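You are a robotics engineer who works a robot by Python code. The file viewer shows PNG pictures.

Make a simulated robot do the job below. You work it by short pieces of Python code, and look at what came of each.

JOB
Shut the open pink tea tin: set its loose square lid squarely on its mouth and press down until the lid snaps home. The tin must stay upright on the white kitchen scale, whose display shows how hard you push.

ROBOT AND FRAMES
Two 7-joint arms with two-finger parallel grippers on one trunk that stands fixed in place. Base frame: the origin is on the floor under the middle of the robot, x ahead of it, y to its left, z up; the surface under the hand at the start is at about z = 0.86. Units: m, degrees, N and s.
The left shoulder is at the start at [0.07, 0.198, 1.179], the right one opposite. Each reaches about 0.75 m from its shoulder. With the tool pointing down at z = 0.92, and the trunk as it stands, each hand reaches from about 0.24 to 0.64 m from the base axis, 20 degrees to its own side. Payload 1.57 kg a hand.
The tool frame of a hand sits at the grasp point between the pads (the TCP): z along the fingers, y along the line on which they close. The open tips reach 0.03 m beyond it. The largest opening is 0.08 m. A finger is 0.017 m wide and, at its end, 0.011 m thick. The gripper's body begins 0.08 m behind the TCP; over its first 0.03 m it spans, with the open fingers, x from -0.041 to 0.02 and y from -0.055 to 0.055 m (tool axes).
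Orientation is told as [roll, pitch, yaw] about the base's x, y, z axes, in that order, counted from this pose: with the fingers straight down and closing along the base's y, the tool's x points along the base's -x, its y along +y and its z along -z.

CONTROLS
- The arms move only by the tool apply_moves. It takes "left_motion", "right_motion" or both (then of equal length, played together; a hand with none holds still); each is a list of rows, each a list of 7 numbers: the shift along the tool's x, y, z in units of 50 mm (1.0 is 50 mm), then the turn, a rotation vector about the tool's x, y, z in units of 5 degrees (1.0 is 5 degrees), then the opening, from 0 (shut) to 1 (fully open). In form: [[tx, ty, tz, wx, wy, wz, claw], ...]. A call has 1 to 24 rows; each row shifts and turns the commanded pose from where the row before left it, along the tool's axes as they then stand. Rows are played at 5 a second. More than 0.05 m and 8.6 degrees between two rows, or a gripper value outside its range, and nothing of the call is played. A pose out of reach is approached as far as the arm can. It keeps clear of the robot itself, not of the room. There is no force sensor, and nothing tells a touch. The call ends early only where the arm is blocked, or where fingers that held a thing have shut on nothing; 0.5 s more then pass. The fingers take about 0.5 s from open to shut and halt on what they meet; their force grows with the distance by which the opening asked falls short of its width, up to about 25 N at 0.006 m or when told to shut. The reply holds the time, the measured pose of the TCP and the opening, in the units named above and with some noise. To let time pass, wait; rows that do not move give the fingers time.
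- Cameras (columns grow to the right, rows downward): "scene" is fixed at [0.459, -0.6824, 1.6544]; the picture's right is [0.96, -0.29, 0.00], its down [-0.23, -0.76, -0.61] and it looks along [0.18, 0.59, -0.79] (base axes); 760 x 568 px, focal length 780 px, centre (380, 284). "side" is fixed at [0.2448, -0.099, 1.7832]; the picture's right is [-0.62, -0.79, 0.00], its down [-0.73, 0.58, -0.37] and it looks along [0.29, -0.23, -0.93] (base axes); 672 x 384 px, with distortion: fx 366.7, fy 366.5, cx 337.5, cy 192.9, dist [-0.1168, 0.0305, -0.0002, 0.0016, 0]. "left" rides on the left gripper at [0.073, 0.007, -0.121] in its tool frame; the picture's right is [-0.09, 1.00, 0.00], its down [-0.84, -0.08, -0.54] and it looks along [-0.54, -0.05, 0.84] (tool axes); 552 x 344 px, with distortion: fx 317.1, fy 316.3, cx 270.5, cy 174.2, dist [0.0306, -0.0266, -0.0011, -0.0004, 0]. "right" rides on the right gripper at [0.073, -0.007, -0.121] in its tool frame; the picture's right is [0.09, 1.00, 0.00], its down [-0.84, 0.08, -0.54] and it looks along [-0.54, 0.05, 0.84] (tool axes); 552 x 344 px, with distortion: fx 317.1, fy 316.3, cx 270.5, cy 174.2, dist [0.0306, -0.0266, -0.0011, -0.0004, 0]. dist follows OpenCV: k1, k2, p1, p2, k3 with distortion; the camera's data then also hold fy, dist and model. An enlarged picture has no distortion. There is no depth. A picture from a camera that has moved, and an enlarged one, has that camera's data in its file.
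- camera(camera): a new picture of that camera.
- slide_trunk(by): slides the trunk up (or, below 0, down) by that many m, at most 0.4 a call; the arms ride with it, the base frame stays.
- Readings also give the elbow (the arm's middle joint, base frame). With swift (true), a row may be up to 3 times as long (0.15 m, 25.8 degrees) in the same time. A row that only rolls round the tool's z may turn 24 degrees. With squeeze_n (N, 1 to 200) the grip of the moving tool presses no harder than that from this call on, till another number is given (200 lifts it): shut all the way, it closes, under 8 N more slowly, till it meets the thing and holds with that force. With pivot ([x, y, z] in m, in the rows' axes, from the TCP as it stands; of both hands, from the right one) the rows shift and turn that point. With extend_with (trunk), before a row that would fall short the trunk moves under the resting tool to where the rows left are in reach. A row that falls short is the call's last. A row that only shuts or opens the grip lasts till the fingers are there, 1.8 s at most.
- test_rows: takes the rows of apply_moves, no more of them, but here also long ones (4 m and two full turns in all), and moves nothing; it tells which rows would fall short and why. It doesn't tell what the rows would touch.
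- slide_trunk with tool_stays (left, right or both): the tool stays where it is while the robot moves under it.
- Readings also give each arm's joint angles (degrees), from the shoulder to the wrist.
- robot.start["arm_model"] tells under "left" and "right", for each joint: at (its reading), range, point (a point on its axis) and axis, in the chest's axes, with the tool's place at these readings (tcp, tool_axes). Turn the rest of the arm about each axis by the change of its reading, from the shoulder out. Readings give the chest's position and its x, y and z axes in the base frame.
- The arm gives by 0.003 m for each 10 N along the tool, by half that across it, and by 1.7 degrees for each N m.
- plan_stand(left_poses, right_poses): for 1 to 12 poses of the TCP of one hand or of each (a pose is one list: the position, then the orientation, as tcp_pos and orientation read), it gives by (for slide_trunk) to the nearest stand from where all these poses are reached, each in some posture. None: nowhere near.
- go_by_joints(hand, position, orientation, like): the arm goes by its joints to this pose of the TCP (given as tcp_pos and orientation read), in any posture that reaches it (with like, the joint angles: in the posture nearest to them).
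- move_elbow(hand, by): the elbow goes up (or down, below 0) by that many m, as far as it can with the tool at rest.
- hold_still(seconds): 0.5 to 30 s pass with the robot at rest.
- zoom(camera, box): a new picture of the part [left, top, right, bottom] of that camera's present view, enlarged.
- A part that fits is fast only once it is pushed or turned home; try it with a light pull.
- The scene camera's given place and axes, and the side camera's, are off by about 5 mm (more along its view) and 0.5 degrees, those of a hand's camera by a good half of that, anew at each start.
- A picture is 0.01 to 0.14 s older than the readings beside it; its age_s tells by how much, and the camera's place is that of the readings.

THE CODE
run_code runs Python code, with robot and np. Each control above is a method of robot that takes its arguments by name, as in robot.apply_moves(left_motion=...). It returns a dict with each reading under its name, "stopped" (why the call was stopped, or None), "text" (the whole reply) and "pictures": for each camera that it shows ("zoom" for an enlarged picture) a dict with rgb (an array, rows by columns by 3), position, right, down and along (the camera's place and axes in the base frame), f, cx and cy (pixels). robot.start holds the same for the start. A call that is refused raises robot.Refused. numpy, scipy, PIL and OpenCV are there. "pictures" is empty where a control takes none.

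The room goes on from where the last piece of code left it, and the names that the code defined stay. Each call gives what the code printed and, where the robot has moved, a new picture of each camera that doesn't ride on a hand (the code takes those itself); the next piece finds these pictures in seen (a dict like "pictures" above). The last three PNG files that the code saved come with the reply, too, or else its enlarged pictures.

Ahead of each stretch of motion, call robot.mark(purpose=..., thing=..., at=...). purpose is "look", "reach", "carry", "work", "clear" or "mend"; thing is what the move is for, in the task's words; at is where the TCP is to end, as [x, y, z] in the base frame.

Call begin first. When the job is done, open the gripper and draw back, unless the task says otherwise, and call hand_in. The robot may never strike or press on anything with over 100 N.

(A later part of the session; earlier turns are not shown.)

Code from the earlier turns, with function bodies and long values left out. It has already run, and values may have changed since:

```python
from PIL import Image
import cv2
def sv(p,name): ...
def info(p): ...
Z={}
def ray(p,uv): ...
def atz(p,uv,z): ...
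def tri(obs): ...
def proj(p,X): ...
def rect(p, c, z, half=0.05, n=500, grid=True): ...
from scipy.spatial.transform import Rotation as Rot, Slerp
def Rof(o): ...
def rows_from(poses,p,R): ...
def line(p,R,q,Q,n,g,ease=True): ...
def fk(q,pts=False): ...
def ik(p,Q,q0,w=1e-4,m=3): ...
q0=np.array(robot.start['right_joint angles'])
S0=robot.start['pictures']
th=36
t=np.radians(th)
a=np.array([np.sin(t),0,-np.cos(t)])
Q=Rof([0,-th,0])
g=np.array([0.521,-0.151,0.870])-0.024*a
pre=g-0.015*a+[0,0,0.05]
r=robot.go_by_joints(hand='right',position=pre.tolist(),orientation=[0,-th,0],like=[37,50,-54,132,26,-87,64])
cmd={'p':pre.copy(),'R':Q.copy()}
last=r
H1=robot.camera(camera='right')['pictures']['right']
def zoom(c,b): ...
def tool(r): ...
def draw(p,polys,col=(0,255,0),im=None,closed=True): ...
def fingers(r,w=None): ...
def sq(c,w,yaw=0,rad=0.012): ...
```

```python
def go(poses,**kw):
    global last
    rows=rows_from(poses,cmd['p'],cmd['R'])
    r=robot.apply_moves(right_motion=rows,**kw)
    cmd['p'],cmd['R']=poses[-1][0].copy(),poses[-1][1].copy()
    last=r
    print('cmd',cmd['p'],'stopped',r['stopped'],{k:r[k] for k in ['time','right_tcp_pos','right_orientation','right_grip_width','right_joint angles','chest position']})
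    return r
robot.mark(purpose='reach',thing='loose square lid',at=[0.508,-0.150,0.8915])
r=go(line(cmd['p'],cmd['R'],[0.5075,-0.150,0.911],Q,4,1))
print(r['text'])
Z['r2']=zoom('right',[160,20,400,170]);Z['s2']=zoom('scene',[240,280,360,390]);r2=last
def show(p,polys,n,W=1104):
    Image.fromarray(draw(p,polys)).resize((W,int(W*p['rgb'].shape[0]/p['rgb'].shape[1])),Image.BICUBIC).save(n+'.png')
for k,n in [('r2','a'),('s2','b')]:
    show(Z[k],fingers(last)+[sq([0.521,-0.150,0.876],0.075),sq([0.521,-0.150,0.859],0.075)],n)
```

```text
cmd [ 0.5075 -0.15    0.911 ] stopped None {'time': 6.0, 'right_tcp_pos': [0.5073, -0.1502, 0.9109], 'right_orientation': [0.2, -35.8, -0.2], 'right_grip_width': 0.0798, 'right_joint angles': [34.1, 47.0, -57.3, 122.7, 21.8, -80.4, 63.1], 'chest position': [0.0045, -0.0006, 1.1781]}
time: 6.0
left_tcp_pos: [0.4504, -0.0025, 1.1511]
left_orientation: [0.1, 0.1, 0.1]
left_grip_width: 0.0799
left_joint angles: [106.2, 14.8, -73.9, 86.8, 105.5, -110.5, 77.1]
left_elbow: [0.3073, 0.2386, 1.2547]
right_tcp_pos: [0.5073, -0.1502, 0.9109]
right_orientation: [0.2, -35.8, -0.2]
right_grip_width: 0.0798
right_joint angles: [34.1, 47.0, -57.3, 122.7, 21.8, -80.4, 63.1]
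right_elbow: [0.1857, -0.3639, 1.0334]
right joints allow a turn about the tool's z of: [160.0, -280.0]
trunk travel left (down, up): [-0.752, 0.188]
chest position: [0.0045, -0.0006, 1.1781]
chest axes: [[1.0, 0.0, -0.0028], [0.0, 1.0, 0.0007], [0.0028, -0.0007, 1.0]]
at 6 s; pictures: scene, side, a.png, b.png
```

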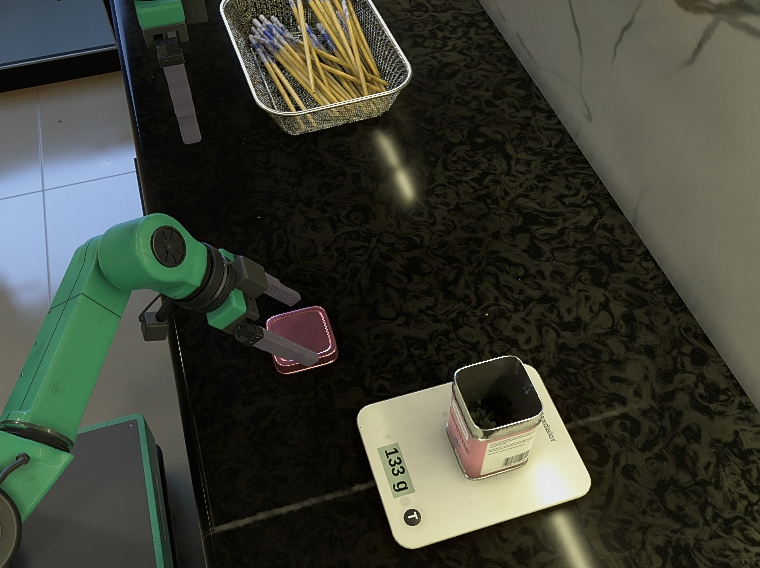

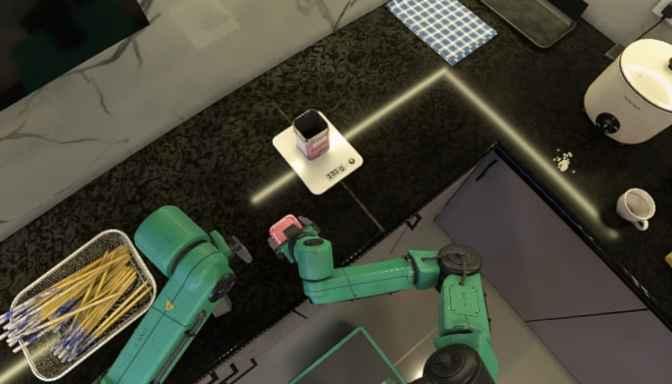

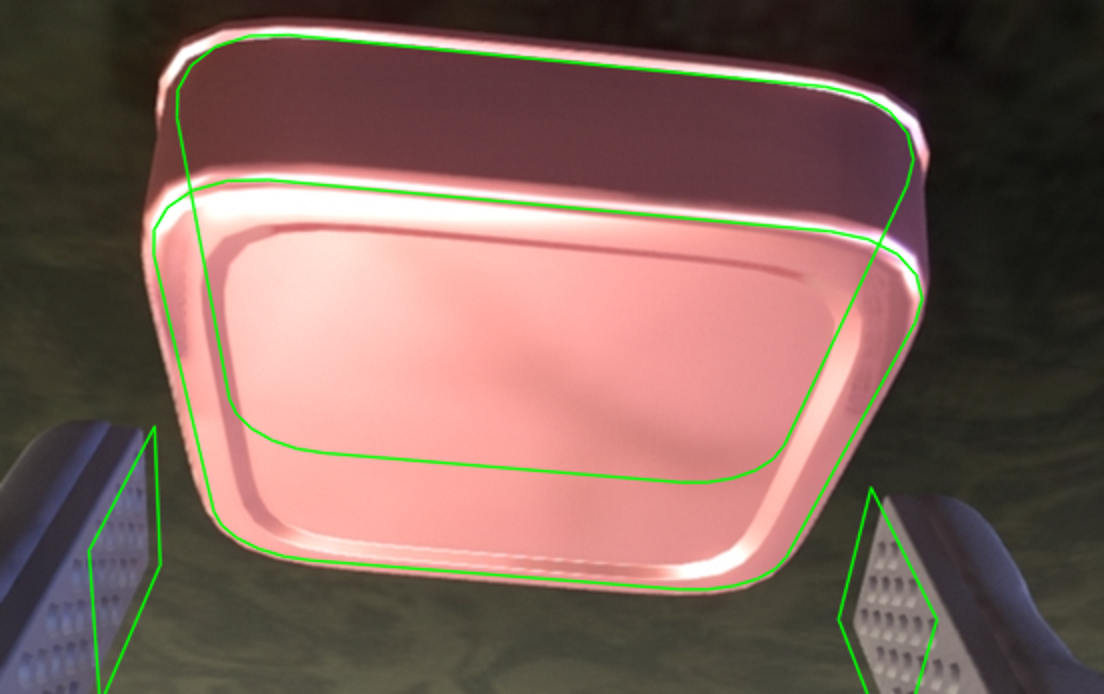

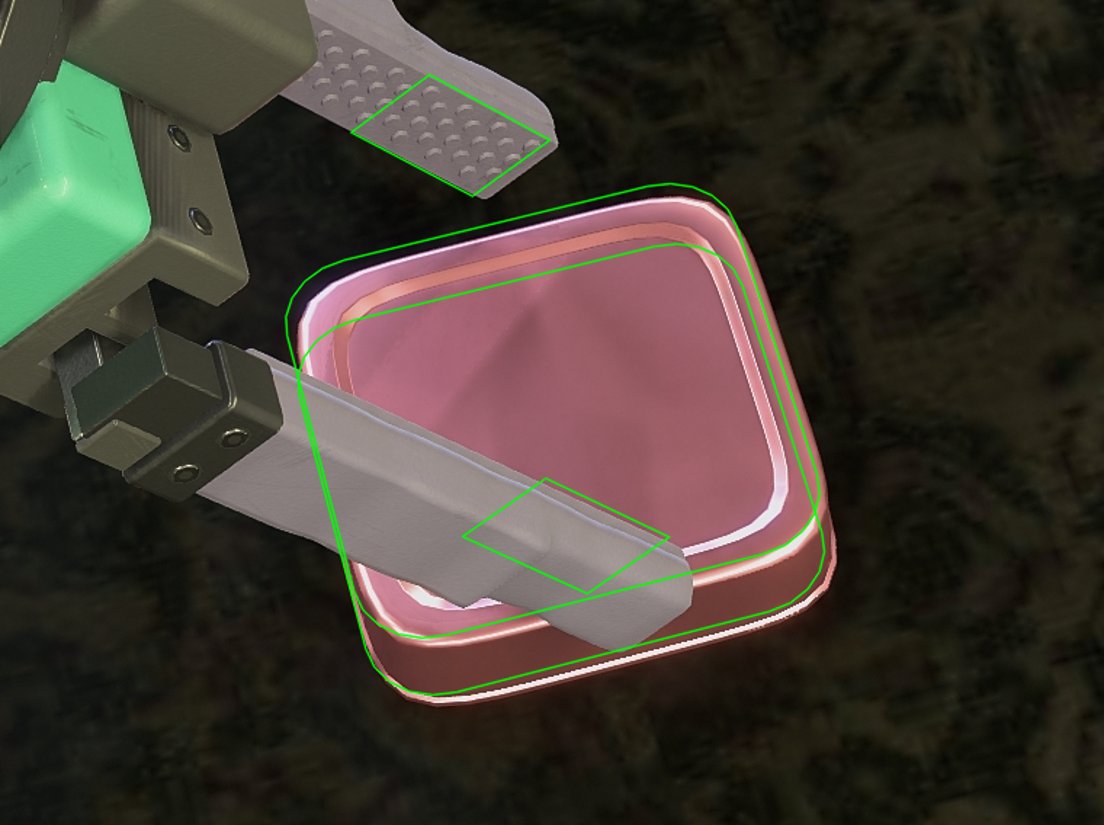

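```python
r=go(line(cmd['p'],cmd['R'],[0.508,-0.1499,0.8915],Q,3,1))
Z['r3']=zoom('right',[160,60,400,210]);Z['s3']=zoom('scene',[240,285,360,395]);r3=last
for k,n in [('r3','a'),('s3','b')]:
    show(Z[k],fingers(last)+[sq([0.521,-0.150,0.876],0.075),sq([0.521,-0.150,0.859],0.075)],n)
```

```text
cmd [ 0.508  -0.1499  0.8915] stopped None {'time': 6.8, 'right_tcp_pos': [0.5079, -0.1497, 0.9045], 'right_orientation': [0.1, -37.3, 0.0], 'right_grip_width': 0.0798, 'right_joint angles': [32.7, 46.8, -58.0, 121.1, 19.1, -77.8, 63.4], 'chest position': [-0.0001, 0.0006, 1.1777]}
at 7 s; pictures: scene, side, a.png, b.png
```

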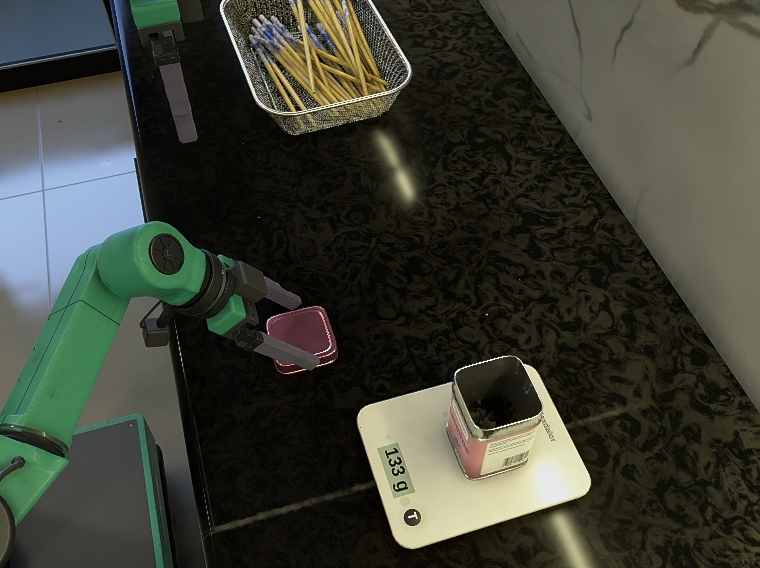

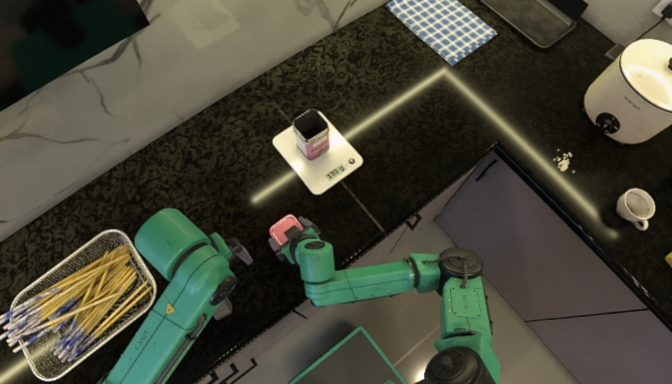

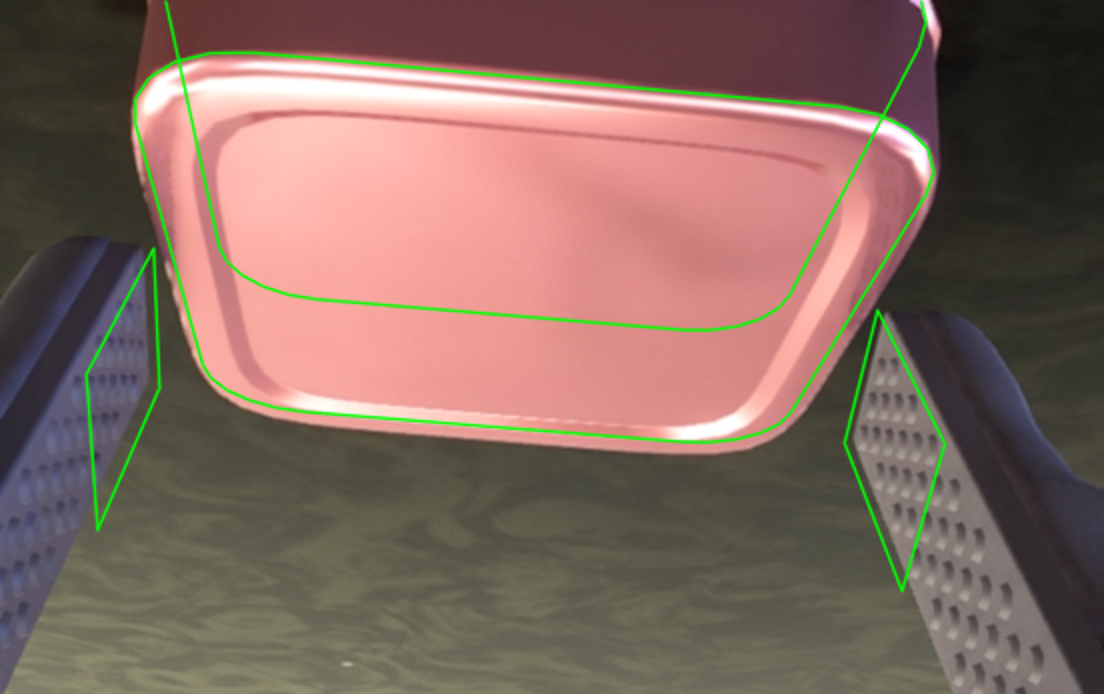

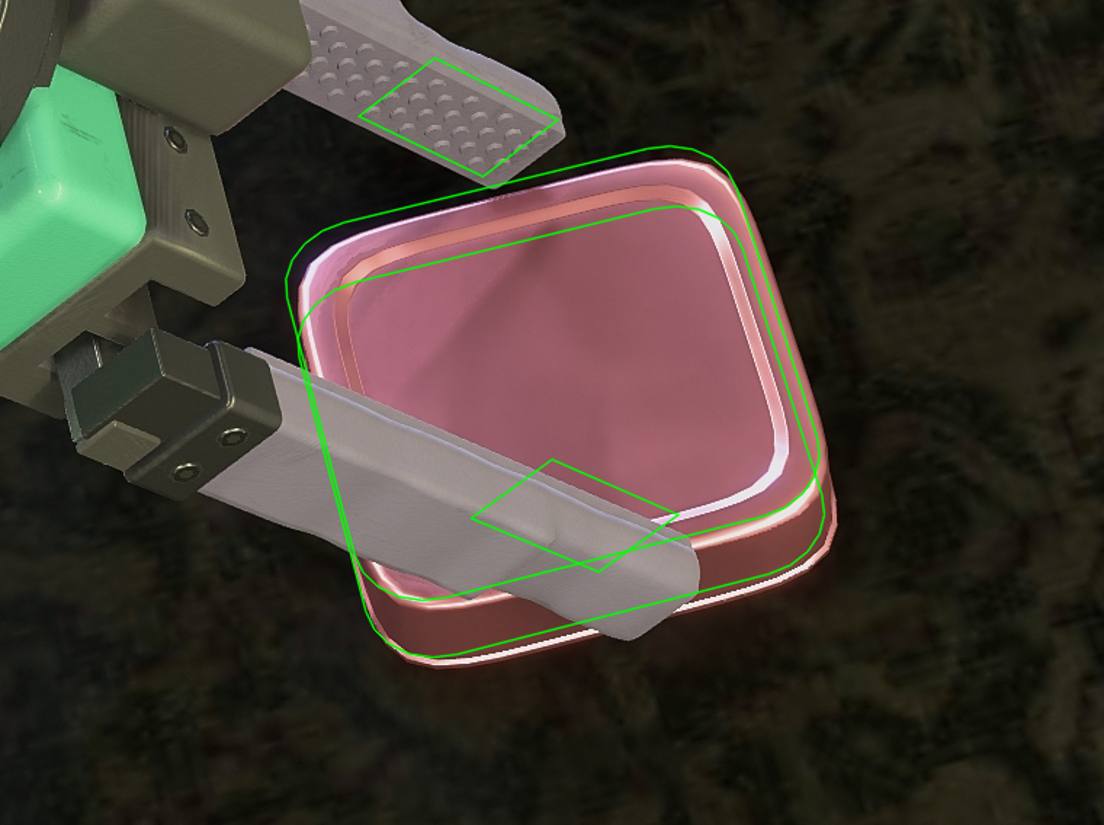

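```python
print(last['text'])
A=zoom('right',[165,95,225,133]);B=zoom('right',[325,108,385,146])
Image.fromarray(np.hstack([A['rgb'],B['rgb']])).save('a.png')
C=zoom('left',[0,0,280,175]);Image.fromarray(C['rgb']).resize((1104,694),Image.BICUBIC).save('b.png')
D=zoom('scene',[110,240,350,400]);sv(D,'c.png')
```

```text
time: 6.8
left_tcp_pos: [0.4478, -0.0016, 1.1525]
left_orientation: [0.0, 0.0, 0.2]
left_grip_width: 0.0799
left_joint angles: [106.1, 14.8, -74.0, 86.6, 105.3, -110.4, 76.9]
left_elbow: [0.3075, 0.2363, 1.2551]
right_tcp_pos: [0.5079, -0.1497, 0.9045]
right_orientation: [0.1, -37.3, 0.0]
right_grip_width: 0.0798
right_joint angles: [32.7, 46.8, -58.0, 121.1, 19.1, -77.8, 63.4]
right_elbow: [0.1843, -0.3642, 1.0313]
right joints allow a turn about the tool's z of: [160.0, -280.0]
trunk travel left (down, up): [-0.752, 0.188]
chest position: [-0.0001, 0.0006, 1.1777]
chest axes: [[1.0, -0.0001, 0.0012], [0.0001, 1.0, -0.0001], [-0.0012, 0.0001, 1.0]]
at 7 s; pictures: a.png, b.png, c.png
```

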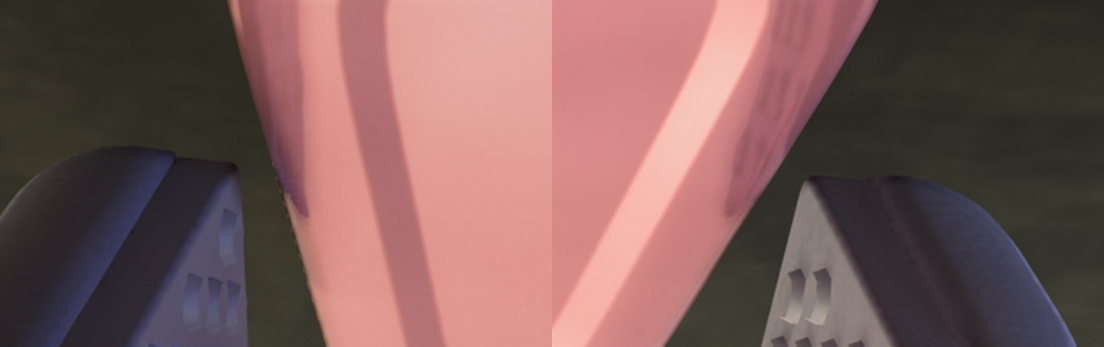

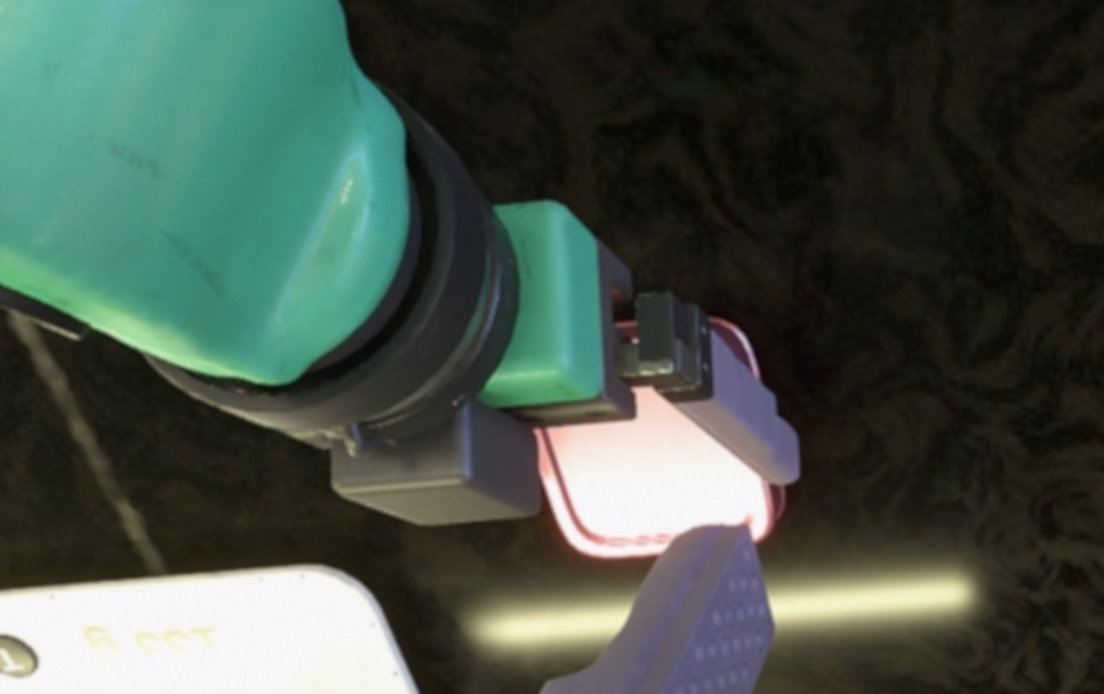

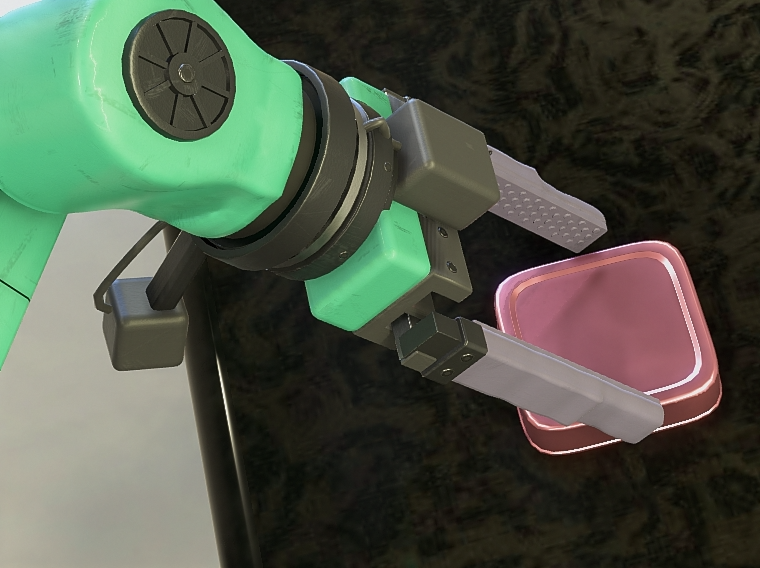

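```python
S=zoom('scene',[240,280,360,390])
a0=Z['s2']['rgb'];a1=S['rgb']
def shift(a0,a1,box):
    l,t_,r_,b=box
    g0=cv2.GaussianBlur(cv2.cvtColor(a0[t_:b,l:r_],cv2.COLOR_RGB2GRAY).astype(np.float32),(0,0),1.0);g1=cv2.GaussianBlur(cv2.cvtColor(a1[t_:b,l:r_],cv2.COLOR_RGB2GRAY).astype(np.float32),(0,0),1.0)
    W=np.eye(2,3,dtype=np.float32)
    c,W=cv2.findTransformECC(g0,g1,W,cv2.MOTION_TRANSLATION,(3,100,1e-6))
    return round(c,3),W[:,2]
for n,b in [('far right',(440,125,530,200)),('near right',(510,340,590,440)),('near left',(250,430,350,500)),('far left',(195,180,270,240)),('counter',(600,100,750,500))]:
    print(n,shift(a0,a1,b))
Image.fromarray(np.clip(128+2*(a1.astype(int)-a0),0,255).astype(np.uint8)).save('a.png')
for i in range(3):
    rr=robot.camera(camera='right');print(rr['text'][:300],rr['pictures']['right']['position'],rr['pictures']['right']['along'])
qa=np.array(r2['right_joint angles']);qb=np.array(r3['right_joint angles'])
pa,Ra=fk(qa);pb,Rb=fk(qb);print(pa,pb,np.degrees(Rot.from_matrix(Rb@Ra.T).as_rotvec()))
qc,e=ik(pa+[0.0005,0,-0.0195],Ra,qa);print(qc,qb-qc)
sv(zoom('side',[230,190,400,320]),'b.png');sv(robot.camera(camera='left')['pictures']['left'],'c.png')
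```

```text
far right (0.987, array([ 0.2367, -0.0187], dtype=float32))
near right (0.998, array([0.3876, 0.0063], dtype=float32))
near left (0.995, array([0.3001, 0.0299], dtype=float32))
far left (0.995, array([ 0.1846, -0.0478], dtype=float32))
counter (0.994, array([-0.0113,  0.0306], dtype=float32))
taken [ 0.3777 -0.1569  0.9558] [ 0.9389  0.0507 -0.3406]
taken [ 0.3777 -0.1569  0.9558] [ 0.9389  0.0507 -0.3406]
taken [ 0.3777 -0.1569  0.9558] [ 0.9389  0.0507 -0.3406]
[ 0.5047 -0.1491  0.9141] [ 0.5077 -0.1499  0.9033] [-0.1052 -1.0445  0.0765]
[ 32.4479  46.6373 -58.6397 120.4149  19.3771 -77.4373  63.6706] [ 0.2521  0.1627  0.6397  0.6851 -0.2771 -0.3627 -0.2706]
at 7 s; pictures: a.png, b.png, c.png
```

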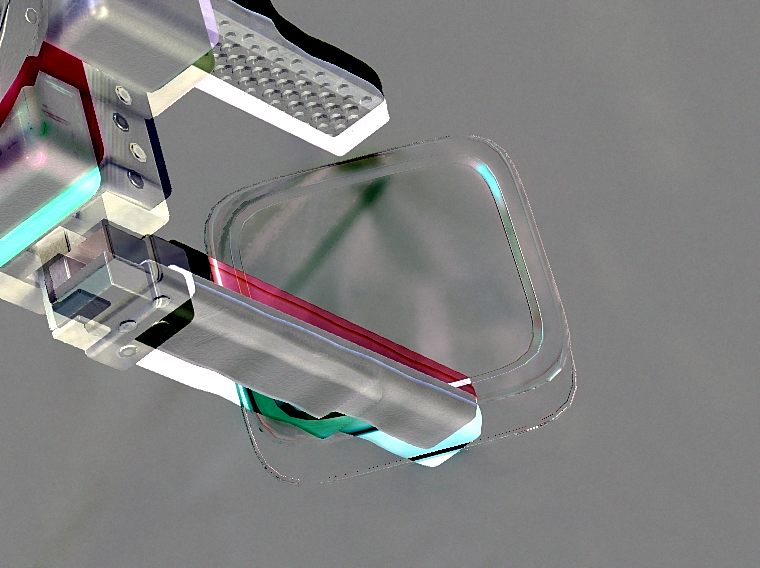

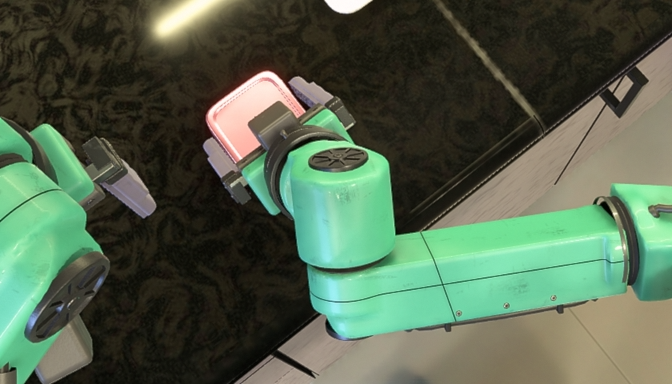

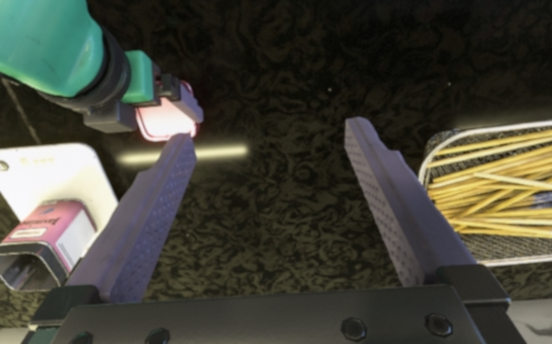

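```python
N=zoom('right',[150,80,400,236]);O=Z['r1_tips']
print(info(N),info(O))
for n,b in [('-y finger',(45,85,88,150)),('+y finger',(445,120,490,200))]:
    print(n,shift(O['rgb'],N['rgb'],b))
Image.fromarray(np.vstack([O['rgb'],N['rgb']])).resize((1104,1388),Image.BICUBIC).save('a.png')
A=zoom('scene',[285,290,315,320]);B=zoom('scene',[298,348,328,378])
Image.fromarray(np.hstack([A['rgb'],B['rgb']])).save('b.png')
sv(zoom('side',[262,205,322,255]),'c.png')
```

```text
{'position': array([ 0.3777, -0.1569,  0.9558]), 'right': array([-0.0734,  0.9958, -0.0544]), 'down': array([0.3364, 0.076 , 0.9387]), 'along': array([ 0.9389,  0.0507, -0.3406]), 'f': 703.0, 'cx': 265.9, 'cy': 208.9, 'age_s': 0.027, 'rgb': (347, 552, 3)} {'position': array([ 0.3692, -0.1579,  1.0069]), 'right': array([-0.0738,  0.9961, -0.0492]), 'down': array([0.359 , 0.0726, 0.9305]), 'along': array([ 0.9304,  0.051 , -0.3629]), 'f': 703.0, 'cx': 265.9, 'cy': 208.9, 'age_s': 0.024, 'rgb': (347, 552, 3)}
-y finger (0.99, array([-0.1451,  0.1711], dtype=float32))
+y finger (0.998, array([-0.0496, -0.0085], dtype=float32))
at 7 s; pictures: a.png, b.png, c.png
```

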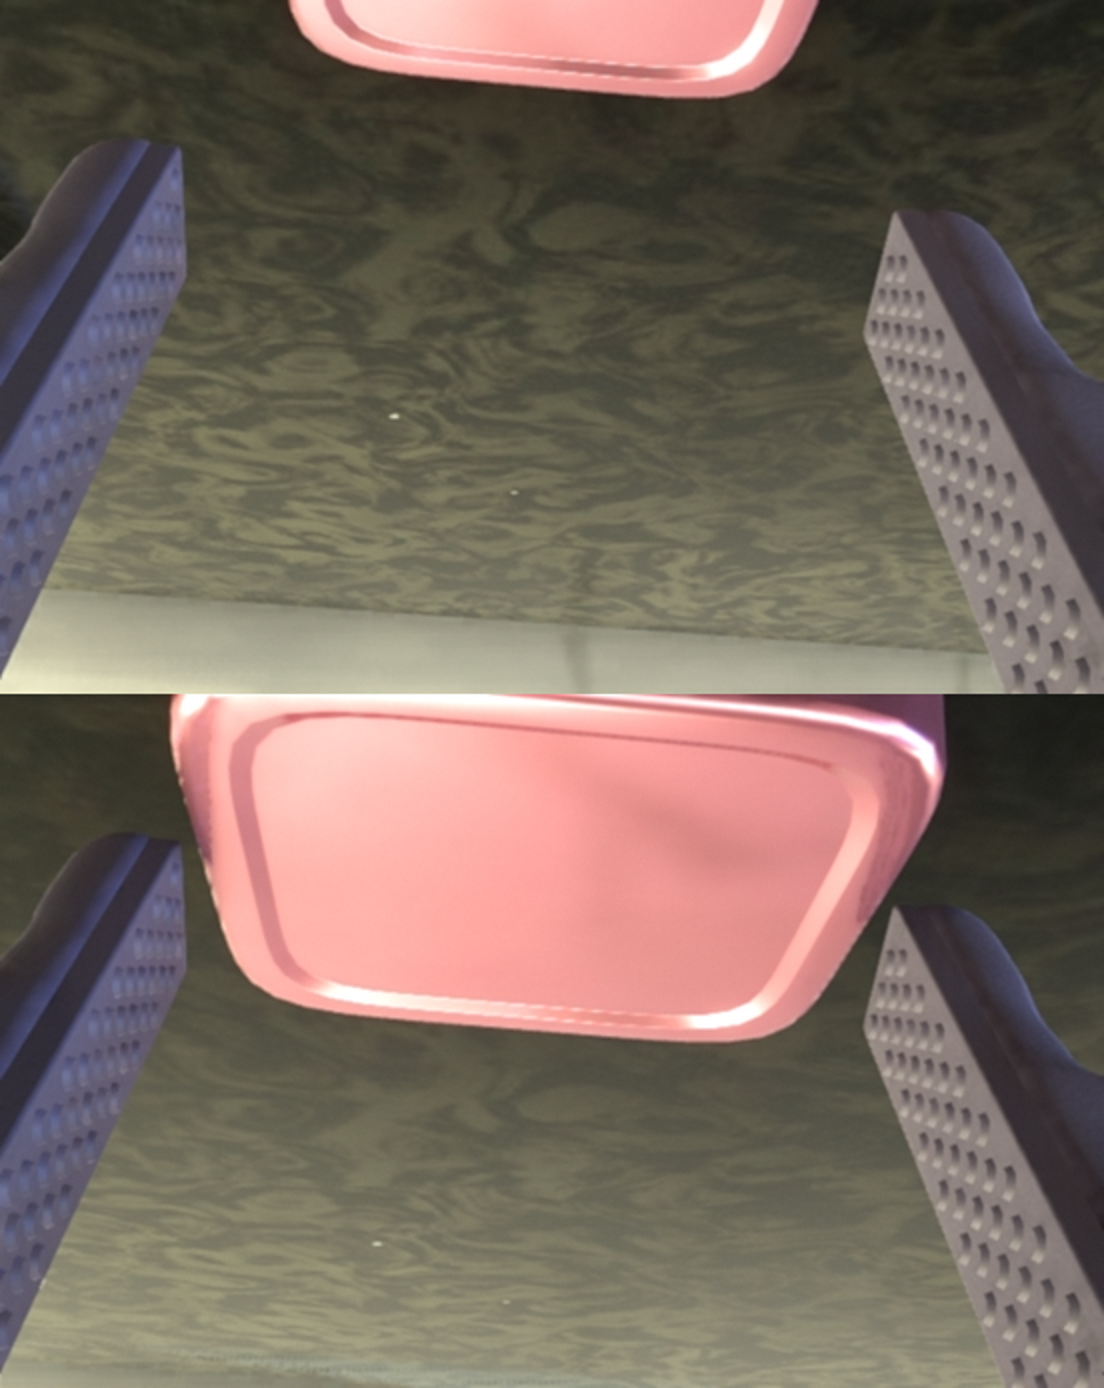

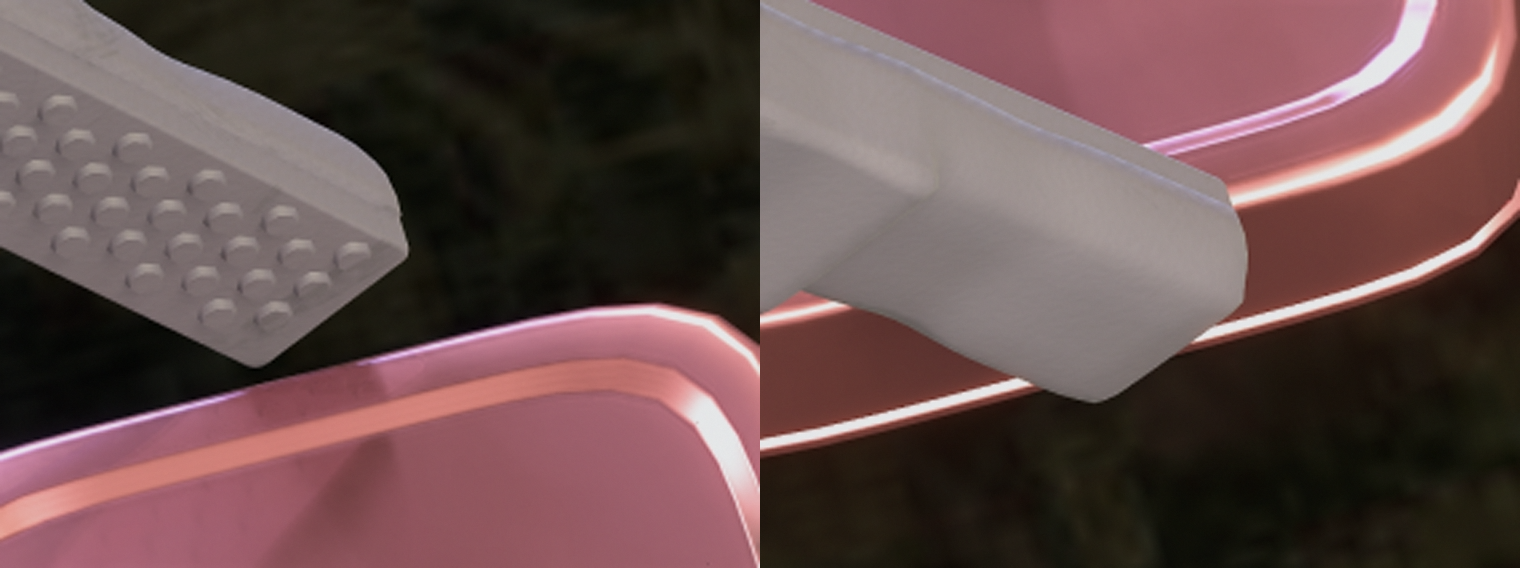

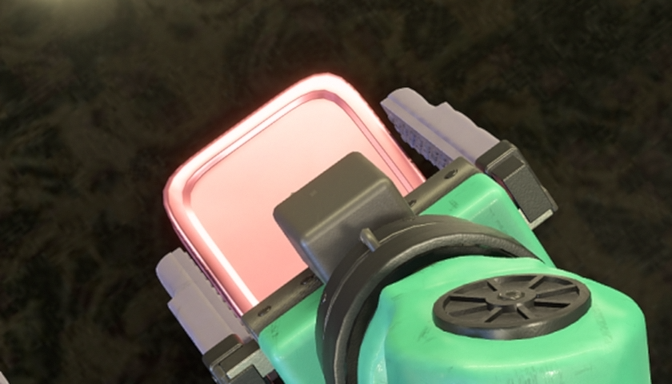

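```python
print('far tip upper',atz(A,(409,250),0.886),'near tip upper',atz(B,(467,183),0.886),'far tip lower',atz(A,(256,369),0.8755))
L=rect(Z['s_lid'],(0.521,-0.153),0.875,n=1000);Image.fromarray(L).save('a.png')
F=zoom('scene',[262,285,346,380])
Image.fromarray(rect(F,(0.521,-0.153),0.875,n=1000)).save('b.png')
Image.fromarray(rect(Z['r3'],(0.521,-0.150),0.8755,n=1000)).save('c.png')
```

```text
far tip upper [ 0.5334 -0.1133  0.886 ] near tip upper [ 0.5337 -0.1945  0.886 ] far tip lower [ 0.5205 -0.1131  0.8755]
at 7 s; pictures: a.png, b.png, c.png
```

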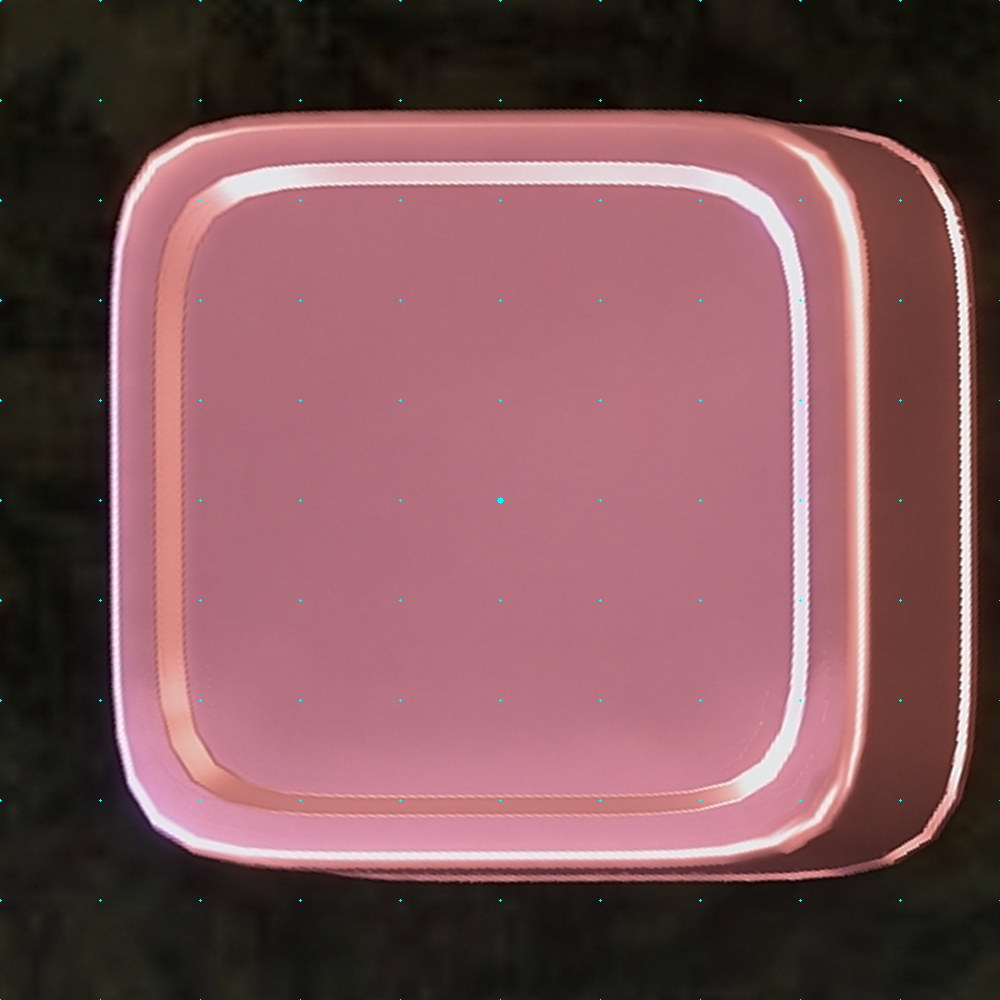

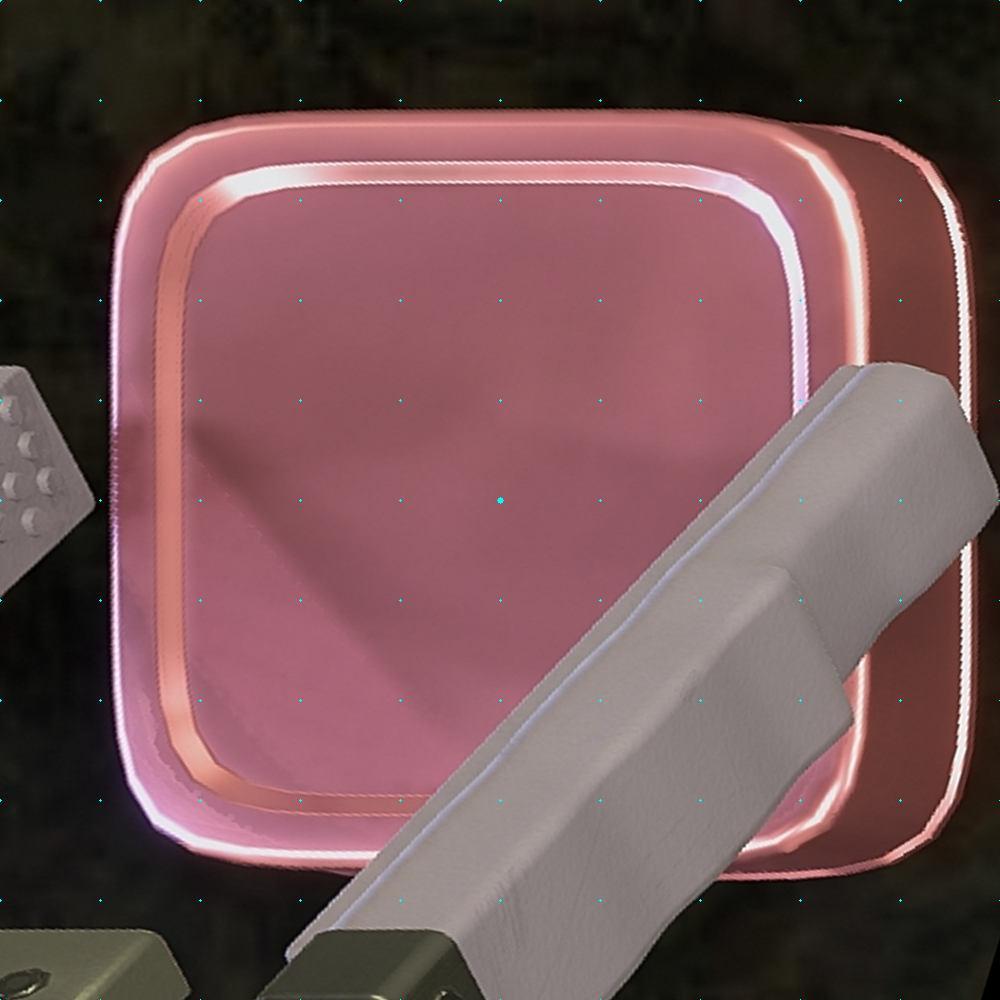

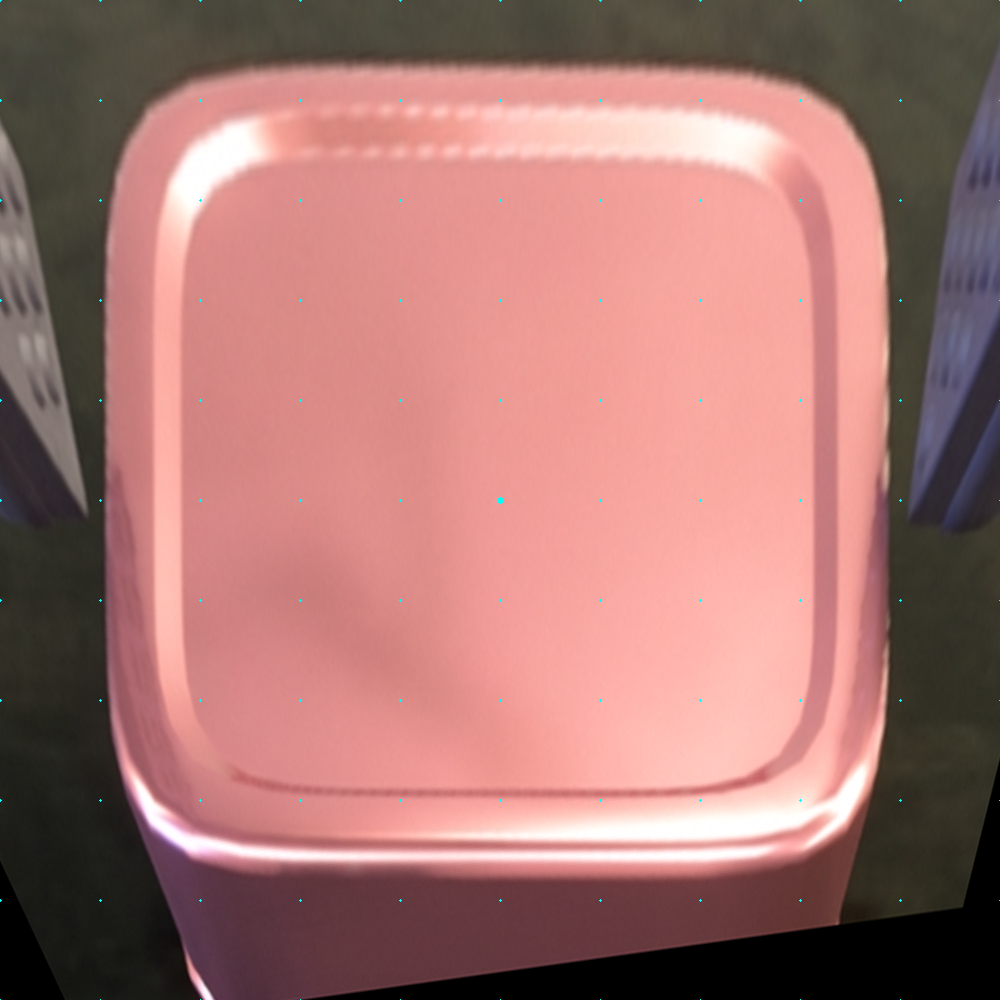

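```python
Rr={k:rect(p,(0.521,-0.153),0.875,n=1000,grid=False) for k,p in [('0',Z['s_lid']),('1',Z['s1']),('2',Z['s2']),('3',Z['s3']),('F',F)]}
for k in '123F':
    print(k,[shift(Rr['0'],Rr[k],b)[1] for b in [(90,90,250,250),(760,90,990,260),(780,760,990,900),(90,720,250,890),(150,10,900,90)]])
```

```text
1 [array([-0.578 , -0.1399], dtype=float32), array([-0.7022, -0.1076], dtype=float32), array([-0.7607,  0.1441], dtype=float32), array([-35.927 , -82.2029], dtype=float32), array([-0.9463,  0.0124], dtype=float32)]
2 [array([-0.1774, -0.387 ], dtype=float32), array([-0.4184, -0.0246], dtype=float32), array([-0.3718,  0.0487], dtype=float32), array([-0.3188,  0.2987], dtype=float32), array([-0.5811, -0.0749], dtype=float32)]
3 [array([ 0.2623, -0.8467], dtype=float32), array([ 0.0938, -0.734 ], dtype=float32), array([ 0.0023, -0.4868], dtype=float32), array([ 0.0822, -0.153 ], dtype=float32), array([-0.3294,  0.0043], dtype=float32)]
F [array([ 0.3217, -0.9903], dtype=float32), array([ 0.2515, -0.7681], dtype=float32), array([ 0.22  , -0.6509], dtype=float32), array([ 0.1893, -0.6296], dtype=float32), array([-0.1062, -0.1075], dtype=float32)]
at 7 s; pictures: none, as the robot has not moved
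```

```python
ims=[zoom('side',[262,208,320,256]) for i in range(6)]
P=dict(ims[0]);P['rgb']=np.mean([i['rgb'] for i in ims],0).astype(np.uint8)
Image.fromarray(rect(P,(0.521,-0.152),0.877,half=0.06,n=1200)).save('a.png')
P=zoom('left',[125,80,215,150]);Image.fromarray(rect(P,(0.521,-0.150),0.877,half=0.06,n=1000)).save('b.png')
```

```text
at 7 s; pictures: a.png, b.png
```

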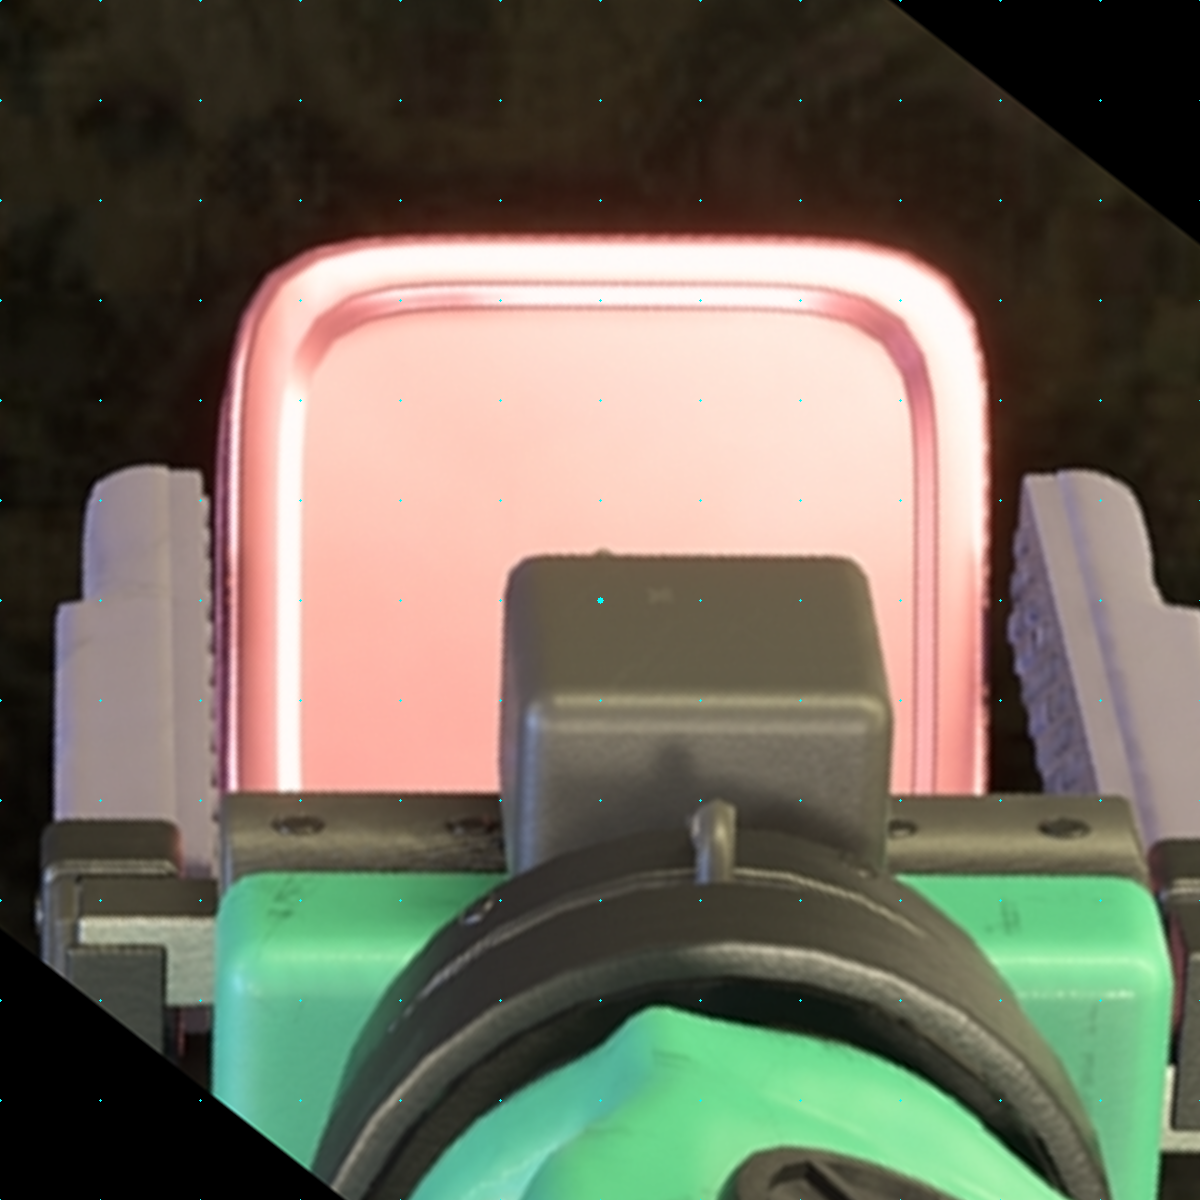

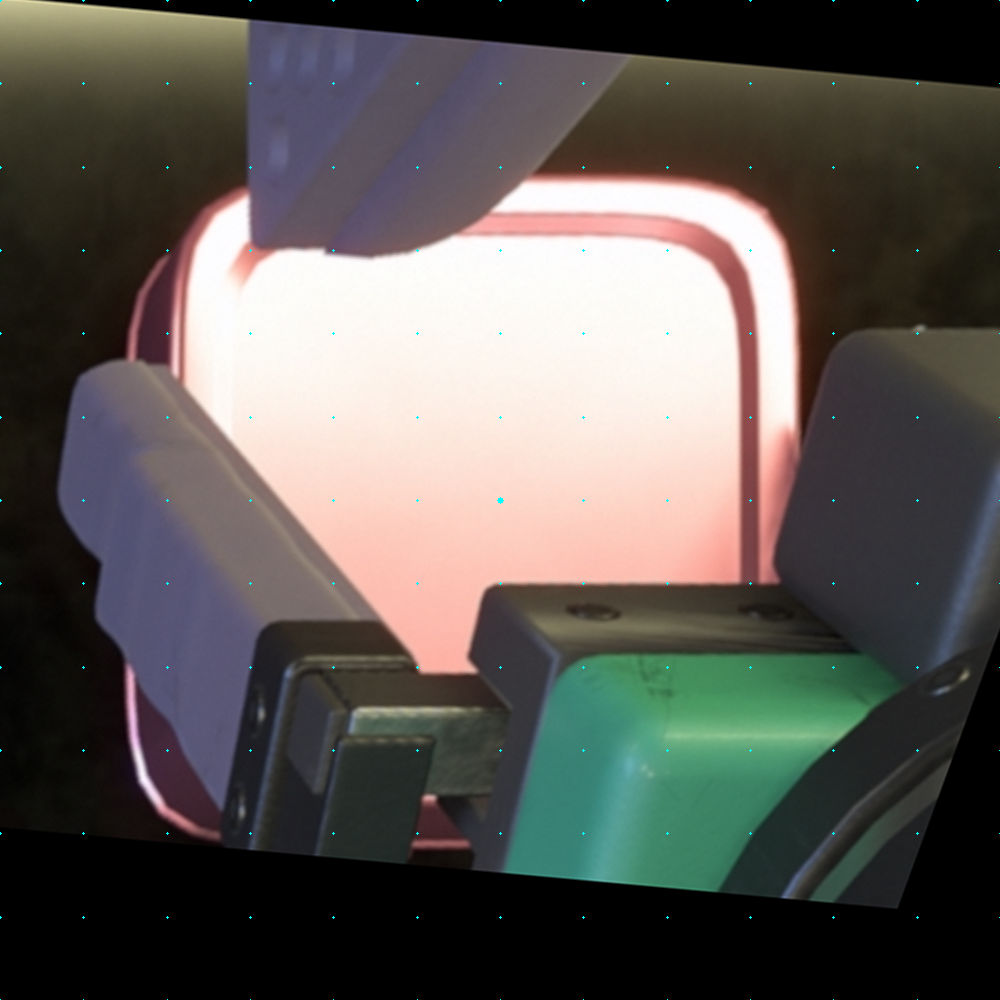

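```python
ps=[(np.array(p),Q,1) for p in [[0.508,-0.1499,0.903],[0.507,-0.1499,0.912],[0.492,-0.1499,0.914],[0.470,-0.1499,0.913],[0.455,-0.1499,0.908],[0.452,-0.1499,0.898],[0.453,-0.1499,0.8925],[0.458,-0.1499,0.892],[0.463,-0.1499,0.892]]]
tr=robot.test_rows(right_motion=rows_from(ps,cmd['p'],cmd['R']))['text'];print(tr)
def lidshift():
    G=zoom('scene',[262,285,346,380]);g_=rect(G,(0.521,-0.153),0.875,n=1000,grid=False)
    out=[]
    for b in [(90,90,250,250),(760,90,990,260)]:
        T=Rr['F'][b[1]:b[3],b[0]:b[2]];m=cv2.matchTemplate(g_,T,cv2.TM_CCOEFF_NORMED);_,v,_,l=cv2.minMaxLoc(m)
        out.append((round(v,2),'dx mm',-(l[1]-b[1])/10,'dy mm',-(l[0]-b[0])/10))
    print(out);return G
if 'short' not in tr:
    robot.mark(purpose='mend',thing='loose square lid',at=[0.463,-0.15,0.892])
    r=go(ps)
    G=lidshift()
    sv(zoom('scene',[215,280,360,390]),'a.png')
    P=zoom('side',[262,208,326,262]);Image.fromarray(rect(P,(0.511,-0.152),0.875,half=0.06,n=1000)).save('b.png')
    show(zoom('right',[160,60,400,210]),[],'c')
```

```text
every row is in reach
cmd [ 0.463  -0.1499  0.892 ] stopped None {'time': 8.9, 'right_tcp_pos': [0.4621, -0.1503, 0.8931], 'right_orientation': [0.4, -35.9, -0.1], 'right_grip_width': 0.0798, 'right_joint angles': [26.8, 52.6, -59.3, 130.5, 15.5, -79.2, 68.4], 'chest position': [0.0023, -0.0001, 1.1787]}
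[(1.0, 'dx mm', 0.0, 'dy mm', 0.0), (1.0, 'dx mm', 0.0, 'dy mm', 0.0)]
at 9 s; pictures: scene, side, a.png, b.png, c.png
```

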